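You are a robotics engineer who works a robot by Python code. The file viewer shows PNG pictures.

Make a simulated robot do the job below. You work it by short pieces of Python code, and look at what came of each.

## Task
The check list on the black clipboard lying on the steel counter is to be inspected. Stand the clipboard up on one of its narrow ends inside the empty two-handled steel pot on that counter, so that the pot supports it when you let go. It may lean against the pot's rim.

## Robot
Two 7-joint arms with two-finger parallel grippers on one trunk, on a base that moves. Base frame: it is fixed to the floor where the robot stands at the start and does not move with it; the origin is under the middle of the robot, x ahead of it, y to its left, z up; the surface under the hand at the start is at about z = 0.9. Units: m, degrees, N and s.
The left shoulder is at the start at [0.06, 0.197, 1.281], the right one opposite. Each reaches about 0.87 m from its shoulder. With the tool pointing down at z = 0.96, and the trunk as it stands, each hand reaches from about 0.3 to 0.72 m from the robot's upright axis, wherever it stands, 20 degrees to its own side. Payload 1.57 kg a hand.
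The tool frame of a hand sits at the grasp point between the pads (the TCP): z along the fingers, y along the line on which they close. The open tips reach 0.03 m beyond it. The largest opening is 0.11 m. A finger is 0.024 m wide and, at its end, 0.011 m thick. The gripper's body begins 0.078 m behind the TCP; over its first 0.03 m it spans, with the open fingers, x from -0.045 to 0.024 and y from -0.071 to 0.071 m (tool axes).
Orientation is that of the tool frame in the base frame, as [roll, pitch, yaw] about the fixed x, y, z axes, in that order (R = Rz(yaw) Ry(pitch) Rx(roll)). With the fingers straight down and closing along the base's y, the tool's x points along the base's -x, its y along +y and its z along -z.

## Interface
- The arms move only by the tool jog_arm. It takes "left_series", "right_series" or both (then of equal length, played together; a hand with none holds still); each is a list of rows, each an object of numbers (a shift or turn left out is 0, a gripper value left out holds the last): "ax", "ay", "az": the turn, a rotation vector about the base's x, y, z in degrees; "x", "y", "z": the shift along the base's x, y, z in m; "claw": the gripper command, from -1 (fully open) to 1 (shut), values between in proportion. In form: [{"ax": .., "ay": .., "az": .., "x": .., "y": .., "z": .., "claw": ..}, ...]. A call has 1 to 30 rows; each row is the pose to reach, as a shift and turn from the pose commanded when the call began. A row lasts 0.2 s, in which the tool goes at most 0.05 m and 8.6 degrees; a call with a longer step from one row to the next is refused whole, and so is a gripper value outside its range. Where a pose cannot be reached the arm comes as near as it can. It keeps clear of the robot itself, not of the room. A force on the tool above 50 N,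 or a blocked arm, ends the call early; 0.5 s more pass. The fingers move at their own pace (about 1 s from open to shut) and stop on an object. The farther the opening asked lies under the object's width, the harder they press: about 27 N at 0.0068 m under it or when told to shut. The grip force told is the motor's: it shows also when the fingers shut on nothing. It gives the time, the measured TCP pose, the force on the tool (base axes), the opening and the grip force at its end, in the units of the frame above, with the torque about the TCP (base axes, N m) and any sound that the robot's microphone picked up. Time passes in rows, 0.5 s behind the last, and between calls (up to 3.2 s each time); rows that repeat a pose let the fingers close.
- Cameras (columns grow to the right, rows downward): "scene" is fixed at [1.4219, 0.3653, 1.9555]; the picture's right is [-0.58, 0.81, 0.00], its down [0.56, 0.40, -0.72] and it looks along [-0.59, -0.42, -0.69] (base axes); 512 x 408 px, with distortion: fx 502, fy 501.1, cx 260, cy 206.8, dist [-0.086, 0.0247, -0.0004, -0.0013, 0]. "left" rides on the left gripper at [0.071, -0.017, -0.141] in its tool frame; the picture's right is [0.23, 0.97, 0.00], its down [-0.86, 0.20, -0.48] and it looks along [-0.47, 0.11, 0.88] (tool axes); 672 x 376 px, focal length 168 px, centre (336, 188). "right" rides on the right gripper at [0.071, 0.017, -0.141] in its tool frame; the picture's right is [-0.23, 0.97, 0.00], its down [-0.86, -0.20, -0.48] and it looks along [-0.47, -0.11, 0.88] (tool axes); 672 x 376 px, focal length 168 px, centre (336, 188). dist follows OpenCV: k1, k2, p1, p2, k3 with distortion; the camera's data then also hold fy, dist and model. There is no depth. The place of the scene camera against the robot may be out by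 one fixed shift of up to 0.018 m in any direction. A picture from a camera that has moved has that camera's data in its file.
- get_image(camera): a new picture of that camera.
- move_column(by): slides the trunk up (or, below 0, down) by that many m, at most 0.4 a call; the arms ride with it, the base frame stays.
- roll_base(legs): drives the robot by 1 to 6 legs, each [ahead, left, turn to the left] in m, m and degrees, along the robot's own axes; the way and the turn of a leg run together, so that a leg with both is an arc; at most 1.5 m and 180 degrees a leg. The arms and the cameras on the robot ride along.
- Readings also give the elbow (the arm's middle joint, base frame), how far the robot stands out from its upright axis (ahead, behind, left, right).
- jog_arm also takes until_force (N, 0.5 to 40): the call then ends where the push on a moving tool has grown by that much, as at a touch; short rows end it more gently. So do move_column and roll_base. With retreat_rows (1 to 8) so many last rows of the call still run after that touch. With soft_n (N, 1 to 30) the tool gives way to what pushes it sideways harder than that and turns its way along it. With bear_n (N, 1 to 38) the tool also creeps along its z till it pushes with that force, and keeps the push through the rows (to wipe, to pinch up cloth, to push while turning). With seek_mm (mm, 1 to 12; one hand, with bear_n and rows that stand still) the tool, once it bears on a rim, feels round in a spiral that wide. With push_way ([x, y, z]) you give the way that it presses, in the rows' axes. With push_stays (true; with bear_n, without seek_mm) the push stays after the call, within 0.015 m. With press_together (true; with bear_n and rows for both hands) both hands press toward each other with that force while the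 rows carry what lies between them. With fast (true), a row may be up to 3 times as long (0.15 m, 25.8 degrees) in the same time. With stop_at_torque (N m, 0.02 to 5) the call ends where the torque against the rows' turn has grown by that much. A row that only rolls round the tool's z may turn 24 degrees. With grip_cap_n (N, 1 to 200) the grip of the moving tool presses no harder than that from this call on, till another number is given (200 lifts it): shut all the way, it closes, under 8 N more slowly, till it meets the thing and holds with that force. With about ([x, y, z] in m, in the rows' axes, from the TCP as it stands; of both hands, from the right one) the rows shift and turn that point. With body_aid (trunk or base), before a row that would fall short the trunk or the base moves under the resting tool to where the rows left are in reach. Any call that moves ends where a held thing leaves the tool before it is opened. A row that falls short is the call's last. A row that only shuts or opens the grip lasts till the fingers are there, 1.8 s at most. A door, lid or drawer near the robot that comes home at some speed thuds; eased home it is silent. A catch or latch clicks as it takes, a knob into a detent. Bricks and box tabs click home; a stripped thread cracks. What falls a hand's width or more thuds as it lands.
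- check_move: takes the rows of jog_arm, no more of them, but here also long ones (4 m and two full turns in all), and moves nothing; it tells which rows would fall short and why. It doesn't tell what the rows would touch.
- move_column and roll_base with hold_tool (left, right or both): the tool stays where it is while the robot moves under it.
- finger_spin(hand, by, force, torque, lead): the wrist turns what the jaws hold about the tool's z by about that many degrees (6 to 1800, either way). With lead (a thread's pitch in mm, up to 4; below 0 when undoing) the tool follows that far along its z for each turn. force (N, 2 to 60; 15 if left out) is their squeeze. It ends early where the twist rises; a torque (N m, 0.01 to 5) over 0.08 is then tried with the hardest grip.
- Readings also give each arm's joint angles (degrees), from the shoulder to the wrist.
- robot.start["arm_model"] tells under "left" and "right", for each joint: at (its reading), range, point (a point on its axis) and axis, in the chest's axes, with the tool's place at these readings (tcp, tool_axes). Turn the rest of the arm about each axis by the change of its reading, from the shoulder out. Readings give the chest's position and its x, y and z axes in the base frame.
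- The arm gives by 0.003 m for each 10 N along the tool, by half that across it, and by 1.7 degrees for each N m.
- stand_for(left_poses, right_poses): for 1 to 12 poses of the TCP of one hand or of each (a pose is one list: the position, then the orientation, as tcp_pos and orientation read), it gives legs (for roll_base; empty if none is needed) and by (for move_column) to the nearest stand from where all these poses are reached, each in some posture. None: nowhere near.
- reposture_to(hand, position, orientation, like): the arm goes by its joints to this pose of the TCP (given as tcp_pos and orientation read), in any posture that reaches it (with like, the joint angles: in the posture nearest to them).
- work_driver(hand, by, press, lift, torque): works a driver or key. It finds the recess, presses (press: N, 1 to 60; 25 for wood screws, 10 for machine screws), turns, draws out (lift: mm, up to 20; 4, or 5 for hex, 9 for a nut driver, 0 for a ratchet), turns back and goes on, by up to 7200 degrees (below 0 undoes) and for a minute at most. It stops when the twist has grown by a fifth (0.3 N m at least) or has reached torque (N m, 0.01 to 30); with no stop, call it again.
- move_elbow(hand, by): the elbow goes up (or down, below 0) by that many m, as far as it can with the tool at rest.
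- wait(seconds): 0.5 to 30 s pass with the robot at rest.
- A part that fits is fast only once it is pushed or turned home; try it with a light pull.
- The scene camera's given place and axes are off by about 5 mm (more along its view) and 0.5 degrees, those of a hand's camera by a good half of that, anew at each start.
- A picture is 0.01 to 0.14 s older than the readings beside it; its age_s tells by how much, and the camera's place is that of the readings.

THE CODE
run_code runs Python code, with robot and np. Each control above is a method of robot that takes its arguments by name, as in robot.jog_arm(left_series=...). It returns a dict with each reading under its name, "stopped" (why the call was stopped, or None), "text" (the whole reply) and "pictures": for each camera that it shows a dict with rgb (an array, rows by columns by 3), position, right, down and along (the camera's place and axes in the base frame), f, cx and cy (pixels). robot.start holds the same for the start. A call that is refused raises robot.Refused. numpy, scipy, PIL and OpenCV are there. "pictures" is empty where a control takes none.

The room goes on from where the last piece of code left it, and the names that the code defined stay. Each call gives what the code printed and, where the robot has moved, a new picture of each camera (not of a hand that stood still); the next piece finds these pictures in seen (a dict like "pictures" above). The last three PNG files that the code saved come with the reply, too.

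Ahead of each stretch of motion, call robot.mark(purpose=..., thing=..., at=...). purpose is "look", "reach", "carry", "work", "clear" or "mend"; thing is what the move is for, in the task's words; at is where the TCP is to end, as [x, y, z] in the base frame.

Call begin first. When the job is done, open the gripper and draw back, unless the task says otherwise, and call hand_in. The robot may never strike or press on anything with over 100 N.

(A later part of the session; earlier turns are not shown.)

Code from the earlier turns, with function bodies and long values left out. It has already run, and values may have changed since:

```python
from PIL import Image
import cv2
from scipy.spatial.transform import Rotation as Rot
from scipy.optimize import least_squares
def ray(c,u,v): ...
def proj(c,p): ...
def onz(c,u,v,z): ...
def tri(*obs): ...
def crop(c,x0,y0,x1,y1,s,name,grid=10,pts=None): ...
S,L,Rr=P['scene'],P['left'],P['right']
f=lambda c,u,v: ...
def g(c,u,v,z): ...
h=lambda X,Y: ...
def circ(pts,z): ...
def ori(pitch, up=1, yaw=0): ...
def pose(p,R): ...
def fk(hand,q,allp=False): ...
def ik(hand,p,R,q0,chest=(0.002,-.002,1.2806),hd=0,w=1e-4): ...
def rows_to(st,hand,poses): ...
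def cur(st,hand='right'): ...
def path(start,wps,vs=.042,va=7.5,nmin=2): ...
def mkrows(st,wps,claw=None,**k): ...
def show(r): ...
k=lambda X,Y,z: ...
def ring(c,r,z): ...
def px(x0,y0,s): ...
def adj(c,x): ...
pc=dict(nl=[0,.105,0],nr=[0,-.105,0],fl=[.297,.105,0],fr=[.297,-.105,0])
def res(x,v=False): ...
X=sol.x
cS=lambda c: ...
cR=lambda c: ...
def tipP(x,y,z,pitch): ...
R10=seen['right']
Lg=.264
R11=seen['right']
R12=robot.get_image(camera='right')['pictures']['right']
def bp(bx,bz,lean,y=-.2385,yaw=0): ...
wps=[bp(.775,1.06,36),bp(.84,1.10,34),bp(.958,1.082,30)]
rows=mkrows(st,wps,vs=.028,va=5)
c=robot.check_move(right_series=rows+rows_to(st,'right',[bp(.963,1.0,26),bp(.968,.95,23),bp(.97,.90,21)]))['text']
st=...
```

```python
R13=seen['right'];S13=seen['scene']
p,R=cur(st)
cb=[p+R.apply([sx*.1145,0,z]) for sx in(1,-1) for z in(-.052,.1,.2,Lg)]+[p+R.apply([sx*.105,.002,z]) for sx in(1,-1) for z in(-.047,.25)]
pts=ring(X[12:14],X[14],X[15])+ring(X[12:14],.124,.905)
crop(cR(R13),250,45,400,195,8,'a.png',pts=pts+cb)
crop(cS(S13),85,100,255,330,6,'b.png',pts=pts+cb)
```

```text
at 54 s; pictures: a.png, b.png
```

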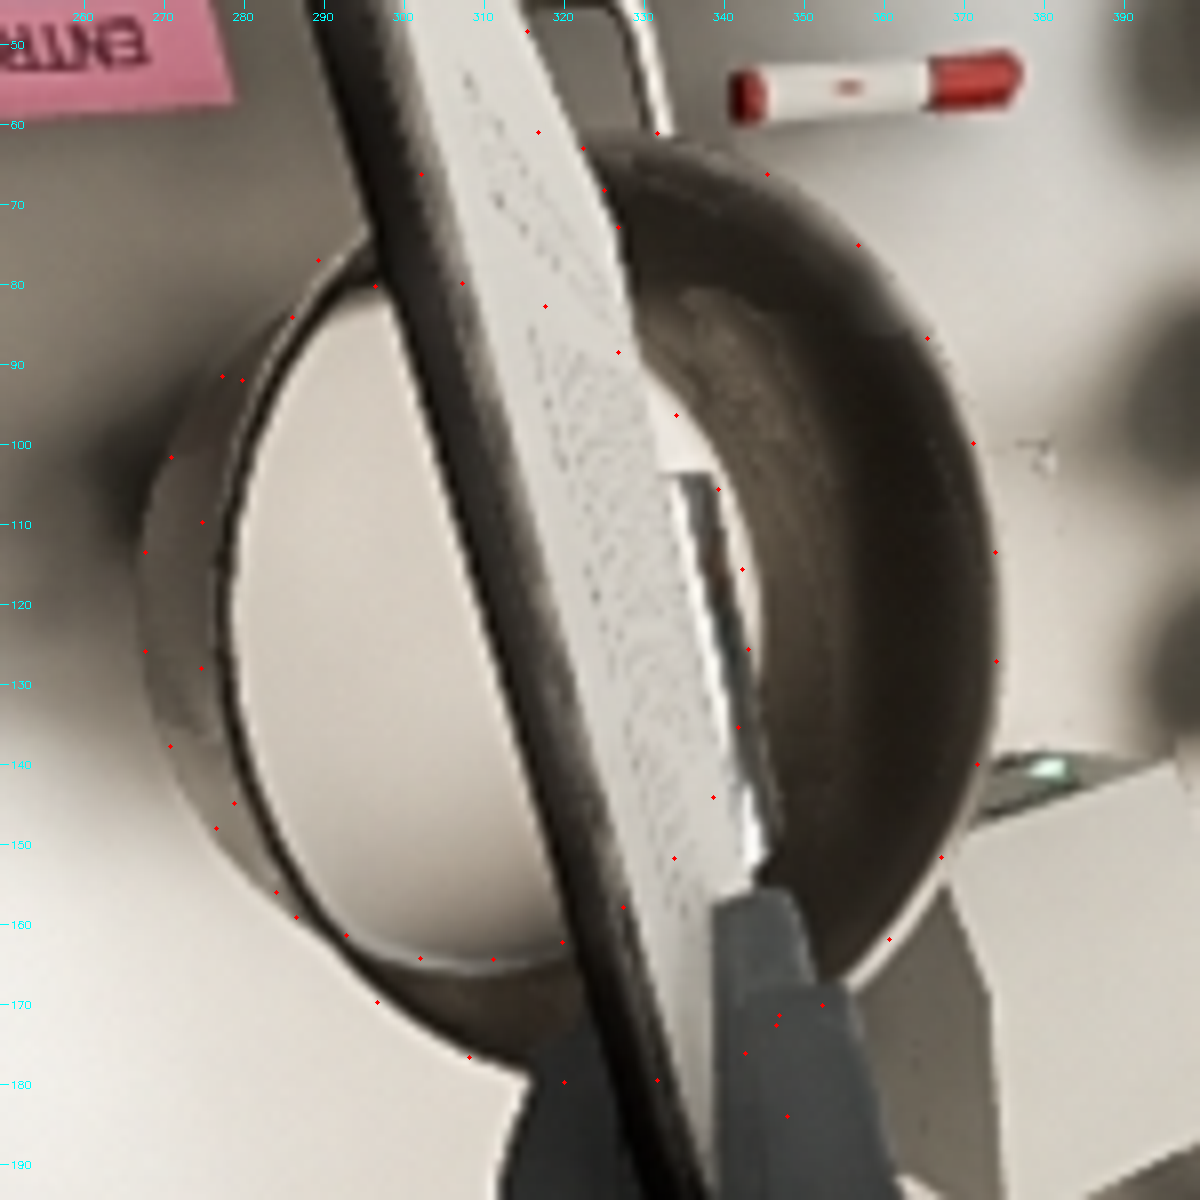

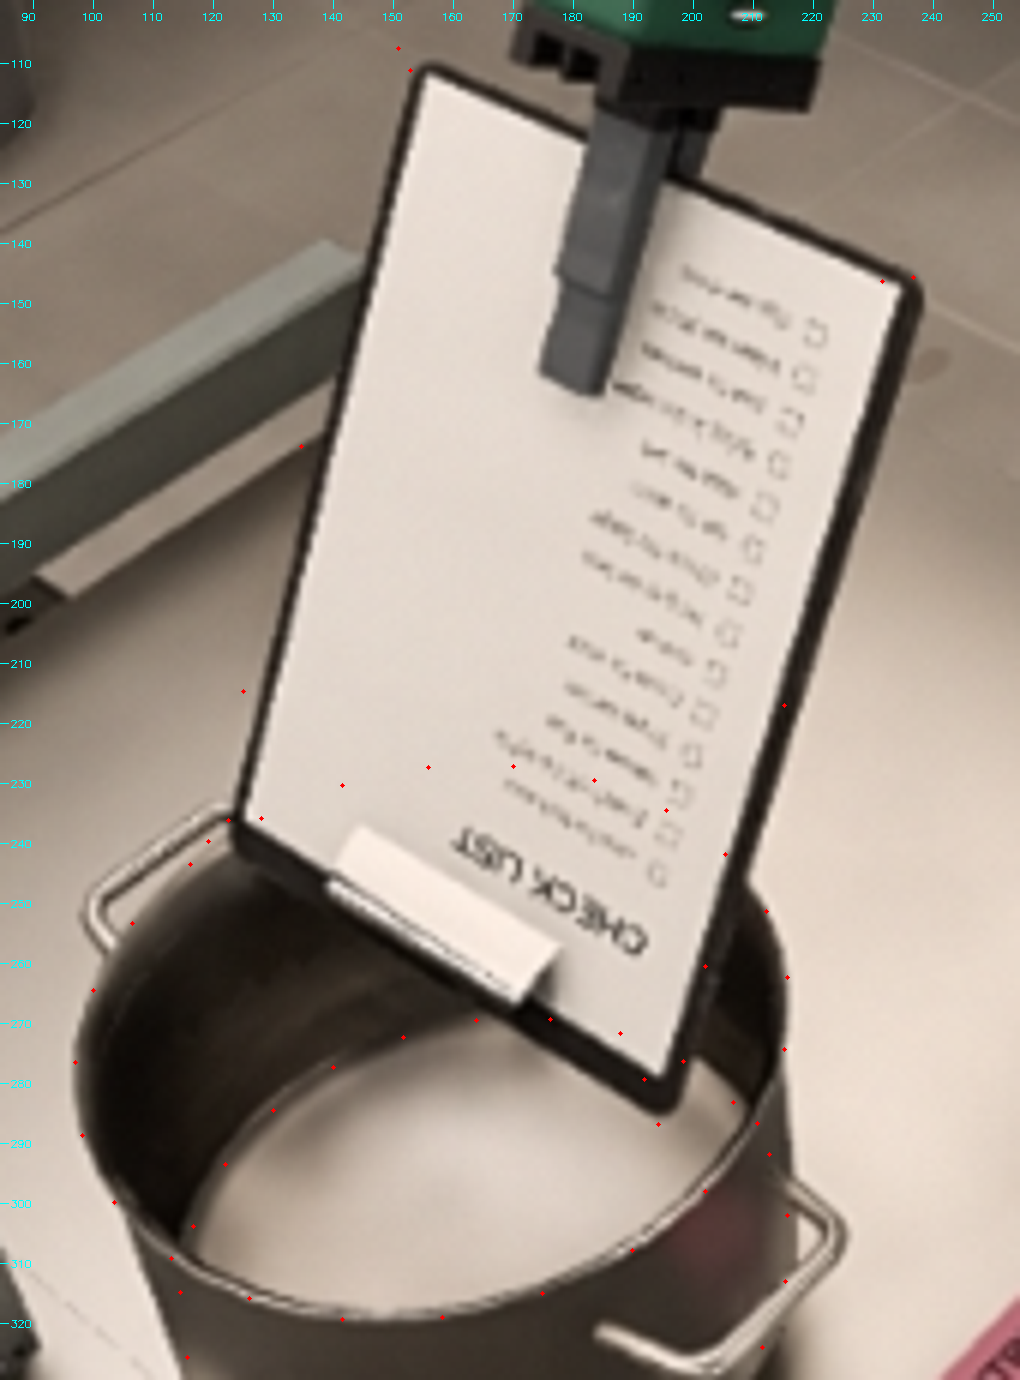

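```python
yy=-.2405
rows=mkrows(st,[bp(.968,1.0,26,yy),bp(.971,.93,22.3,yy)],vs=.018,va=3)
c=robot.check_move(right_series=rows+rows_to(st,'right',[bp(.966,.893,20.7,yy)]))['text'];print(len(rows),c)
if c.startswith('every'):
    robot.mark(purpose='carry',thing='black clipboard',at=bp(.967,.905,21,yy)[0].tolist())
    st=robot.jog_arm(right_series=rows); p,R=cur(st); print(st['stopped'],p+R.apply([0,0,Lg]),st['right_force'],st['right_moment'],st['right_width'])
    if st['stopped'] is None and st['right_force'][2]<-1 and np.linalg.norm(st['right_force'][:2])<2:
        rows=mkrows(st,[bp(.966,.893,20.7,yy)],vs=.004)
        st=robot.jog_arm(right_series=rows,until_force=3); show(st); p,R=cur(st); print(p+R.apply([0,0,Lg]))
```

```text
9 every row is in reach
None [ 0.9703 -0.2429  0.9295] [-0.2, -0.3, -2.7] [-0.04, 0.11, 0.01] 0.004
stopped stopped in row 6 (right hand): the force on the tool changed by as much as was asked; the commanded pose now lies on the row's line, as far along as the tool got
clock: 57.7
right_tcp_pos: [0.8716, -0.2402, 1.1595]
right_orientation: [158.4, 0.7, 89.6]
right_force: [-0.1, -2.1, -1.9]
right_moment: [-0.22, 0.03, -0.11]
right_width: 0.004
right_grip_force: 27.0
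right_joint angles: [13.9, 67.4, 40.4, 31.9, -40.2, 65.9, 97.0]
right_elbow: [0.4682, -0.2454, 1.3755]
right joints allow a turn about the tool's z of: [80.0, -270.0]
trunk travel left (down, up): [-0.776, 0.214]
robot x, y, heading: [0.1155, -0.0027, 0.0]
stands out: [0.782, 0.323, 0.299, 0.318]
chest position: [0.1184, -0.0019, 1.2809]
chest axes: [[1.0, -0.001, -0.0031], [0.001, 1.0, 0.0016], [0.0031, -0.0016, 1.0]]
stopped in row 6 (right hand): the force on the tool changed by as much as was asked; the commanded pose now lies on the row's line, as far along as the tool got
[ 0.9688 -0.2439  0.9141]
at 58 s; pictures: scene, right
```

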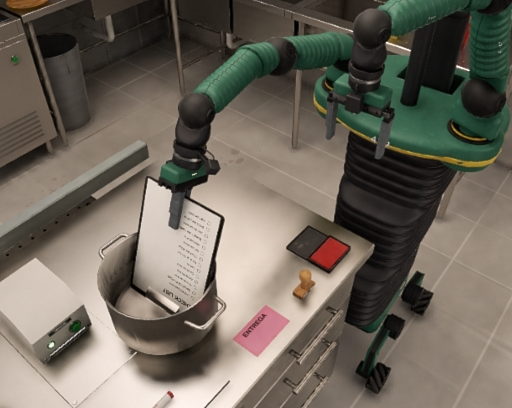

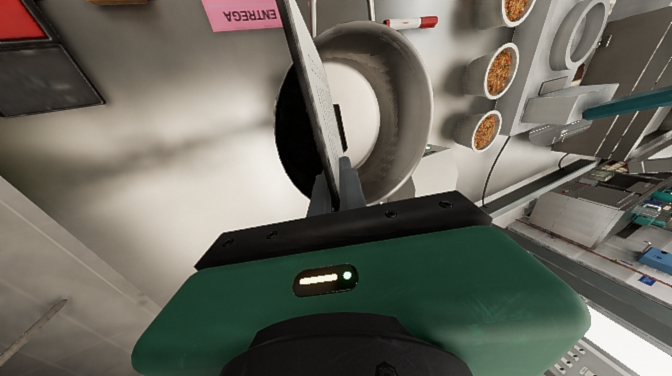

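```python
robot.mark(purpose='carry',thing='black clipboard',at=[.875,-.243,1.15])
rows=[dict(x=.0009*i,y=-min(.003,.0015*i),z=-.0025*i) for i in range(1,9)]
st=robot.jog_arm(right_series=rows,until_force=4); show(st); p,R=cur(st); print(p+R.apply([0,0,Lg]))
```

```text
stopped stopped in row 6 (right hand): the force on the tool changed by as much as was asked; the commanded pose now lies on the row's line, as far along as the tool got
clock: 59.4
right_tcp_pos: [0.8757, -0.2417, 1.151]
right_orientation: [158.3, -0.2, 90.1]
right_force: [1.3, -0.4, -1.9]
right_moment: [0.13, -0.03, -0.08]
right_width: 0.004
right_grip_force: 26.7
right_joint angles: [14.0, 69.1, 40.7, 30.1, -39.4, 65.6, 95.4]
right_elbow: [0.4711, -0.2486, 1.3687]
right joints allow a turn about the tool's z of: [80.0, -270.0]
trunk travel left (down, up): [-0.776, 0.214]
robot x, y, heading: [0.1154, -0.0027, 0.0]
stands out: [0.785, 0.323, 0.299, 0.321]
chest position: [0.1195, -0.0015, 1.2807]
chest axes: [[1.0, -0.0009, -0.0031], [0.0009, 1.0, 0.0011], [0.0031, -0.0011, 1.0]]
stopped in row 6 (right hand): the force on the tool changed by as much as was asked; the commanded pose now lies on the row's line, as far along as the tool got
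[ 0.9733 -0.2407  0.9057]
at 59 s; pictures: scene, right
```

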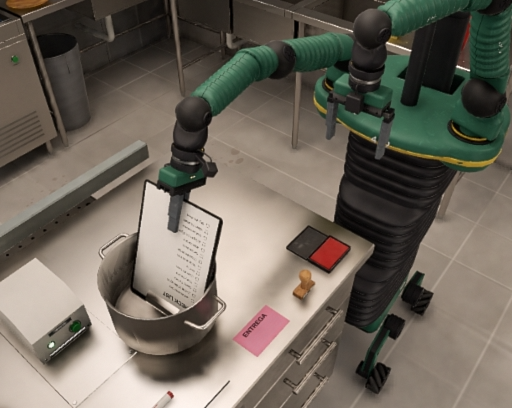

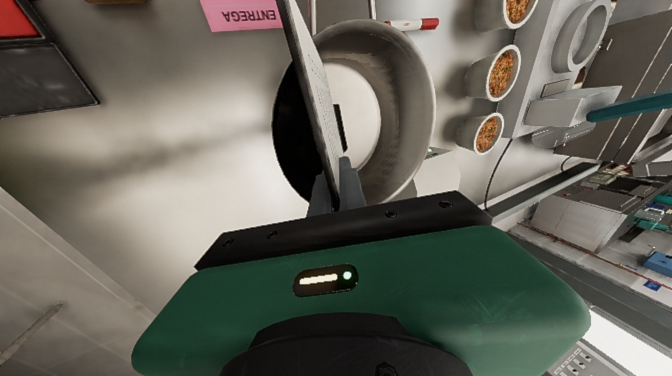

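```python
p,R=cur(st); out=p+R.apply([0,0,-.12])+[-.10,0,.02]
robot.mark(purpose='clear',thing='black clipboard',at=out.tolist())
st=robot.jog_arm(right_series=[dict(claw=c) for c in (.75,.4,-.3)]); show(st)
crop(seen['scene'],85,130,255,360,5,'a.png')
```

```text
stopped None
clock: 61.3
right_tcp_pos: [0.8751, -0.2428, 1.1499]
right_orientation: [159.0, -0.1, 90.2]
right_force: [0.0, 0.0, -0.2]
right_mean force: [-0.1, -0.06, 0.07]
right_moment: [0.0, 0.01, 0.0]
right_width: 0.0719
right_grip_force: 0.1
right_joint angles: [13.3, 70.0, 40.6, 27.9, -39.3, 67.1, 94.6]
right_elbow: [0.4731, -0.2446, 1.3608]
right joints allow a turn about the tool's z of: [80.0, -270.0]
trunk travel left (down, up): [-0.776, 0.214]
robot x, y, heading: [0.1155, -0.0027, 0.0]
stands out: [0.815, 0.323, 0.299, 0.319]
chest position: [0.1192, -0.0012, 1.2807]
chest axes: [[1.0, -0.001, -0.0029], [0.001, 1.0, 0.0008], [0.0029, -0.0008, 1.0]]
at 61 s; pictures: scene, right, a.png
```

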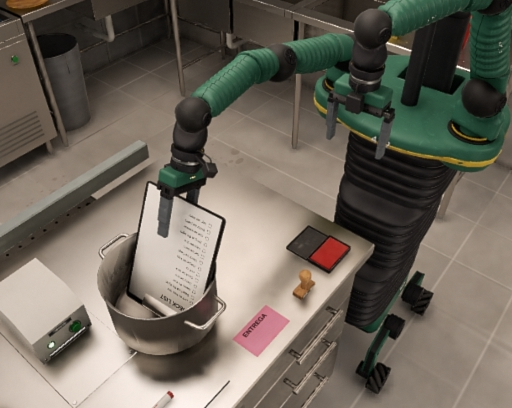

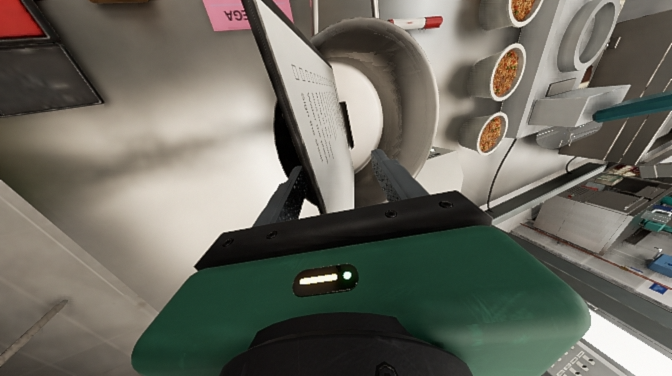

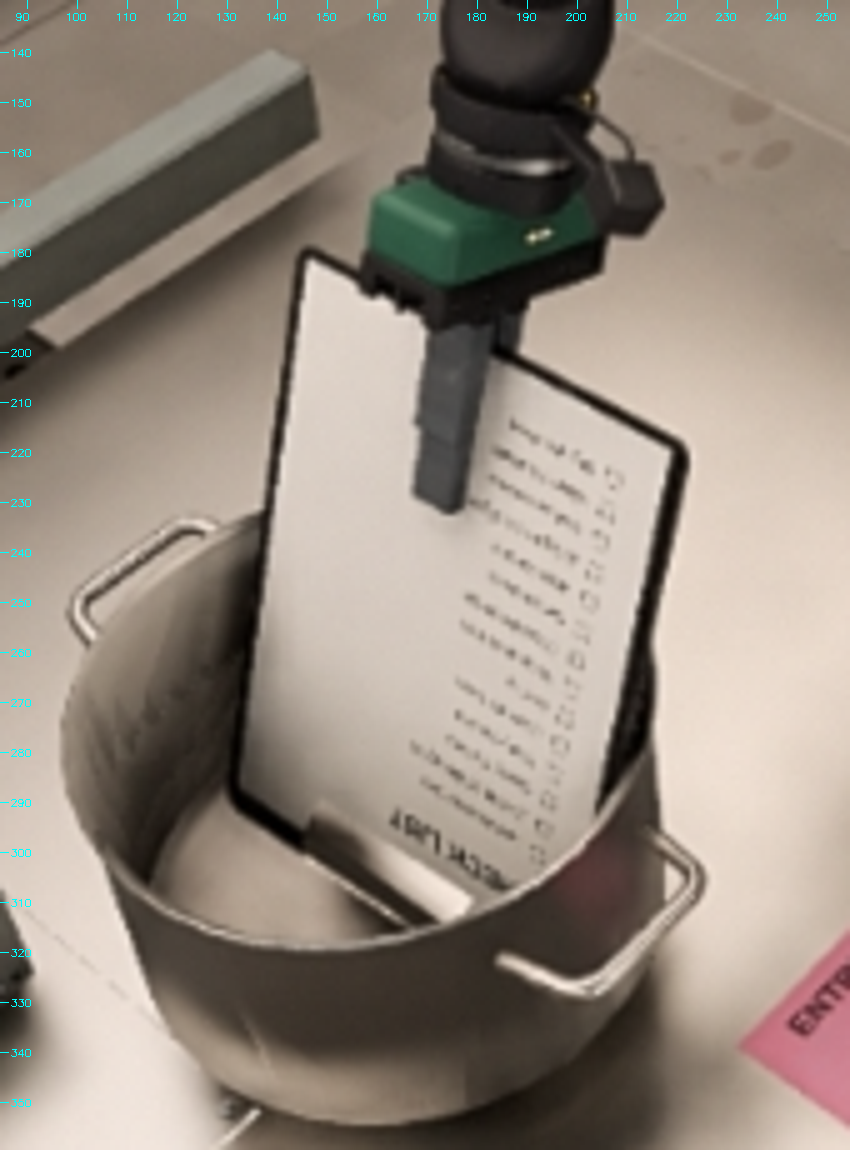

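```python
S14=seen['scene']
p,R=cur(st); u=np.array([-np.sin(np.radians(24)),0,np.cos(np.radians(24))])
end=[.70,-.25,1.30]
rows=mkrows(st,[(p+.06*u,R),(p+.12*u,R),(end,R)],claw=-1,vs=.032)
c=robot.check_move(right_series=rows)['text'];print(len(rows),c)
if c.startswith('every'):
    robot.mark(purpose='clear',thing='black clipboard',at=end)
    st=robot.jog_arm(right_series=rows); show(st)
```

```text
9 every row is in reach
stopped None
clock: 64.4
right_tcp_pos: [0.6973, -0.2514, 1.3028]
right_orientation: [158.8, -0.1, 90.0]
right_force: [-0.6, 0.9, 0.5]
right_moment: [-0.02, 0.01, -0.02]
right_width: 0.1101
right_grip_force: 0.1
right_joint angles: [44.9, 24.1, 51.7, 86.1, -22.3, 58.0, 99.0]
right_elbow: [0.2993, -0.2813, 1.5575]
right joints allow a turn about the tool's z of: [80.0, -300.0]
trunk travel left (down, up): [-0.776, 0.214]
robot x, y, heading: [0.1155, -0.0027, 0.0]
stands out: [0.656, 0.323, 0.299, 0.345]
chest position: [0.1177, -0.0012, 1.2811]
chest axes: [[1.0, -0.001, -0.0023], [0.001, 1.0, 0.0009], [0.0023, -0.0009, 1.0]]
at 64 s; pictures: scene, right
```

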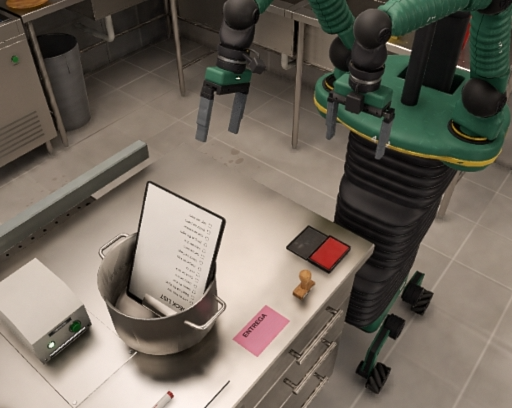

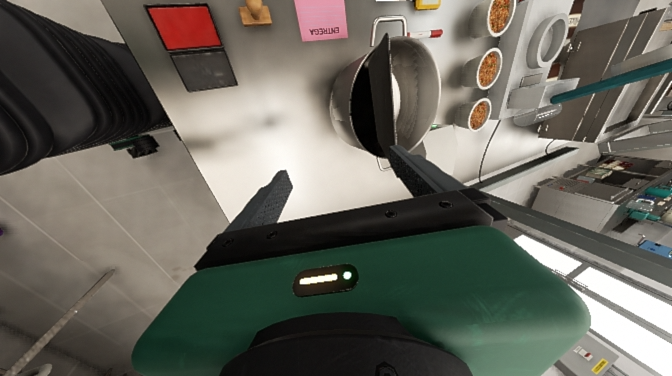

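```python
S15=seen['scene']
def shift(a,b,box):
    x0,y0,x1,y1=box; A=cv2.cvtColor(a['rgb'],cv2.COLOR_RGB2GRAY).astype('float32');B=cv2.cvtColor(b['rgb'],cv2.COLOR_RGB2GRAY).astype('float32')
    return cv2.findTransformECC(A[y0:y1,x0:x1],B[y0:y1,x0:x1],np.eye(2,3,dtype='float32'),cv2.MOTION_TRANSLATION)[1][:,2]
print('board top',shift(S14,S15,(205,208,232,250)),'board foot',shift(S14,S15,(122,275,165,312)))
for n,b in dict(pothandle=(185,305,230,335),ink=(305,232,355,278),stamp=(288,268,320,303),note=(230,302,292,360)).items(): print(n,shift(S,S15,b))
s14=px(85,130,5)
ob=[('nr',s14(308,258)),('nl',s14(673,450)),('fr',s14(240,790))]
r=least_squares(lambda y:np.concatenate([proj(cS(S14),y[:3]+Rot.from_rotvec(y[3:]).apply(pc[n]))[0]-u for n,u in ob]),[.85,-.24,1.19,0,1.15,0])
ax=Rot.from_rotvec(r.x[3:]).apply([1,0,0]);print('lean',np.degrees(np.arccos(-ax[2])),'low end',r.x[:3]+ax*.311)
Image.fromarray(S15['rgb']).resize((1280,1020),Image.LANCZOS).save('a.png')
```

```text
board top [ 0.0341 -0.0621] board foot [ 0.0176 -0.0033]
pothandle [ 0.2836 -0.0361]
ink [-1.2758 -0.4774]
stamp [-0.7026 -0.2925]
note [-0.1581  0.0529]
lean 21.540440064180828 low end [ 0.9721 -0.2347  0.9077]
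at 64 s; pictures: a.png
```

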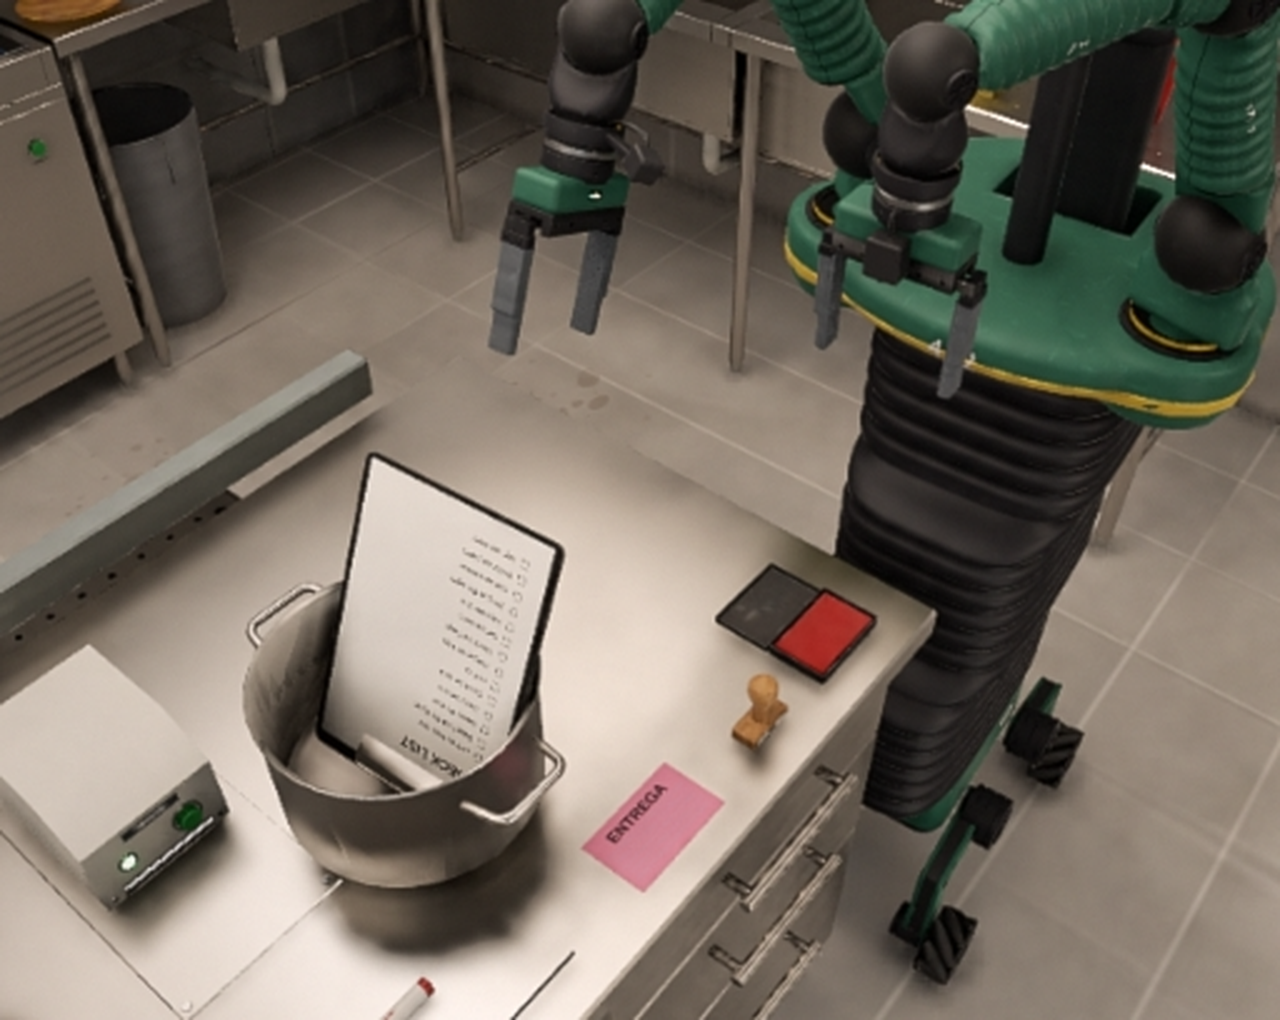

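Request:
hand_in()

```text
Handed in.
```

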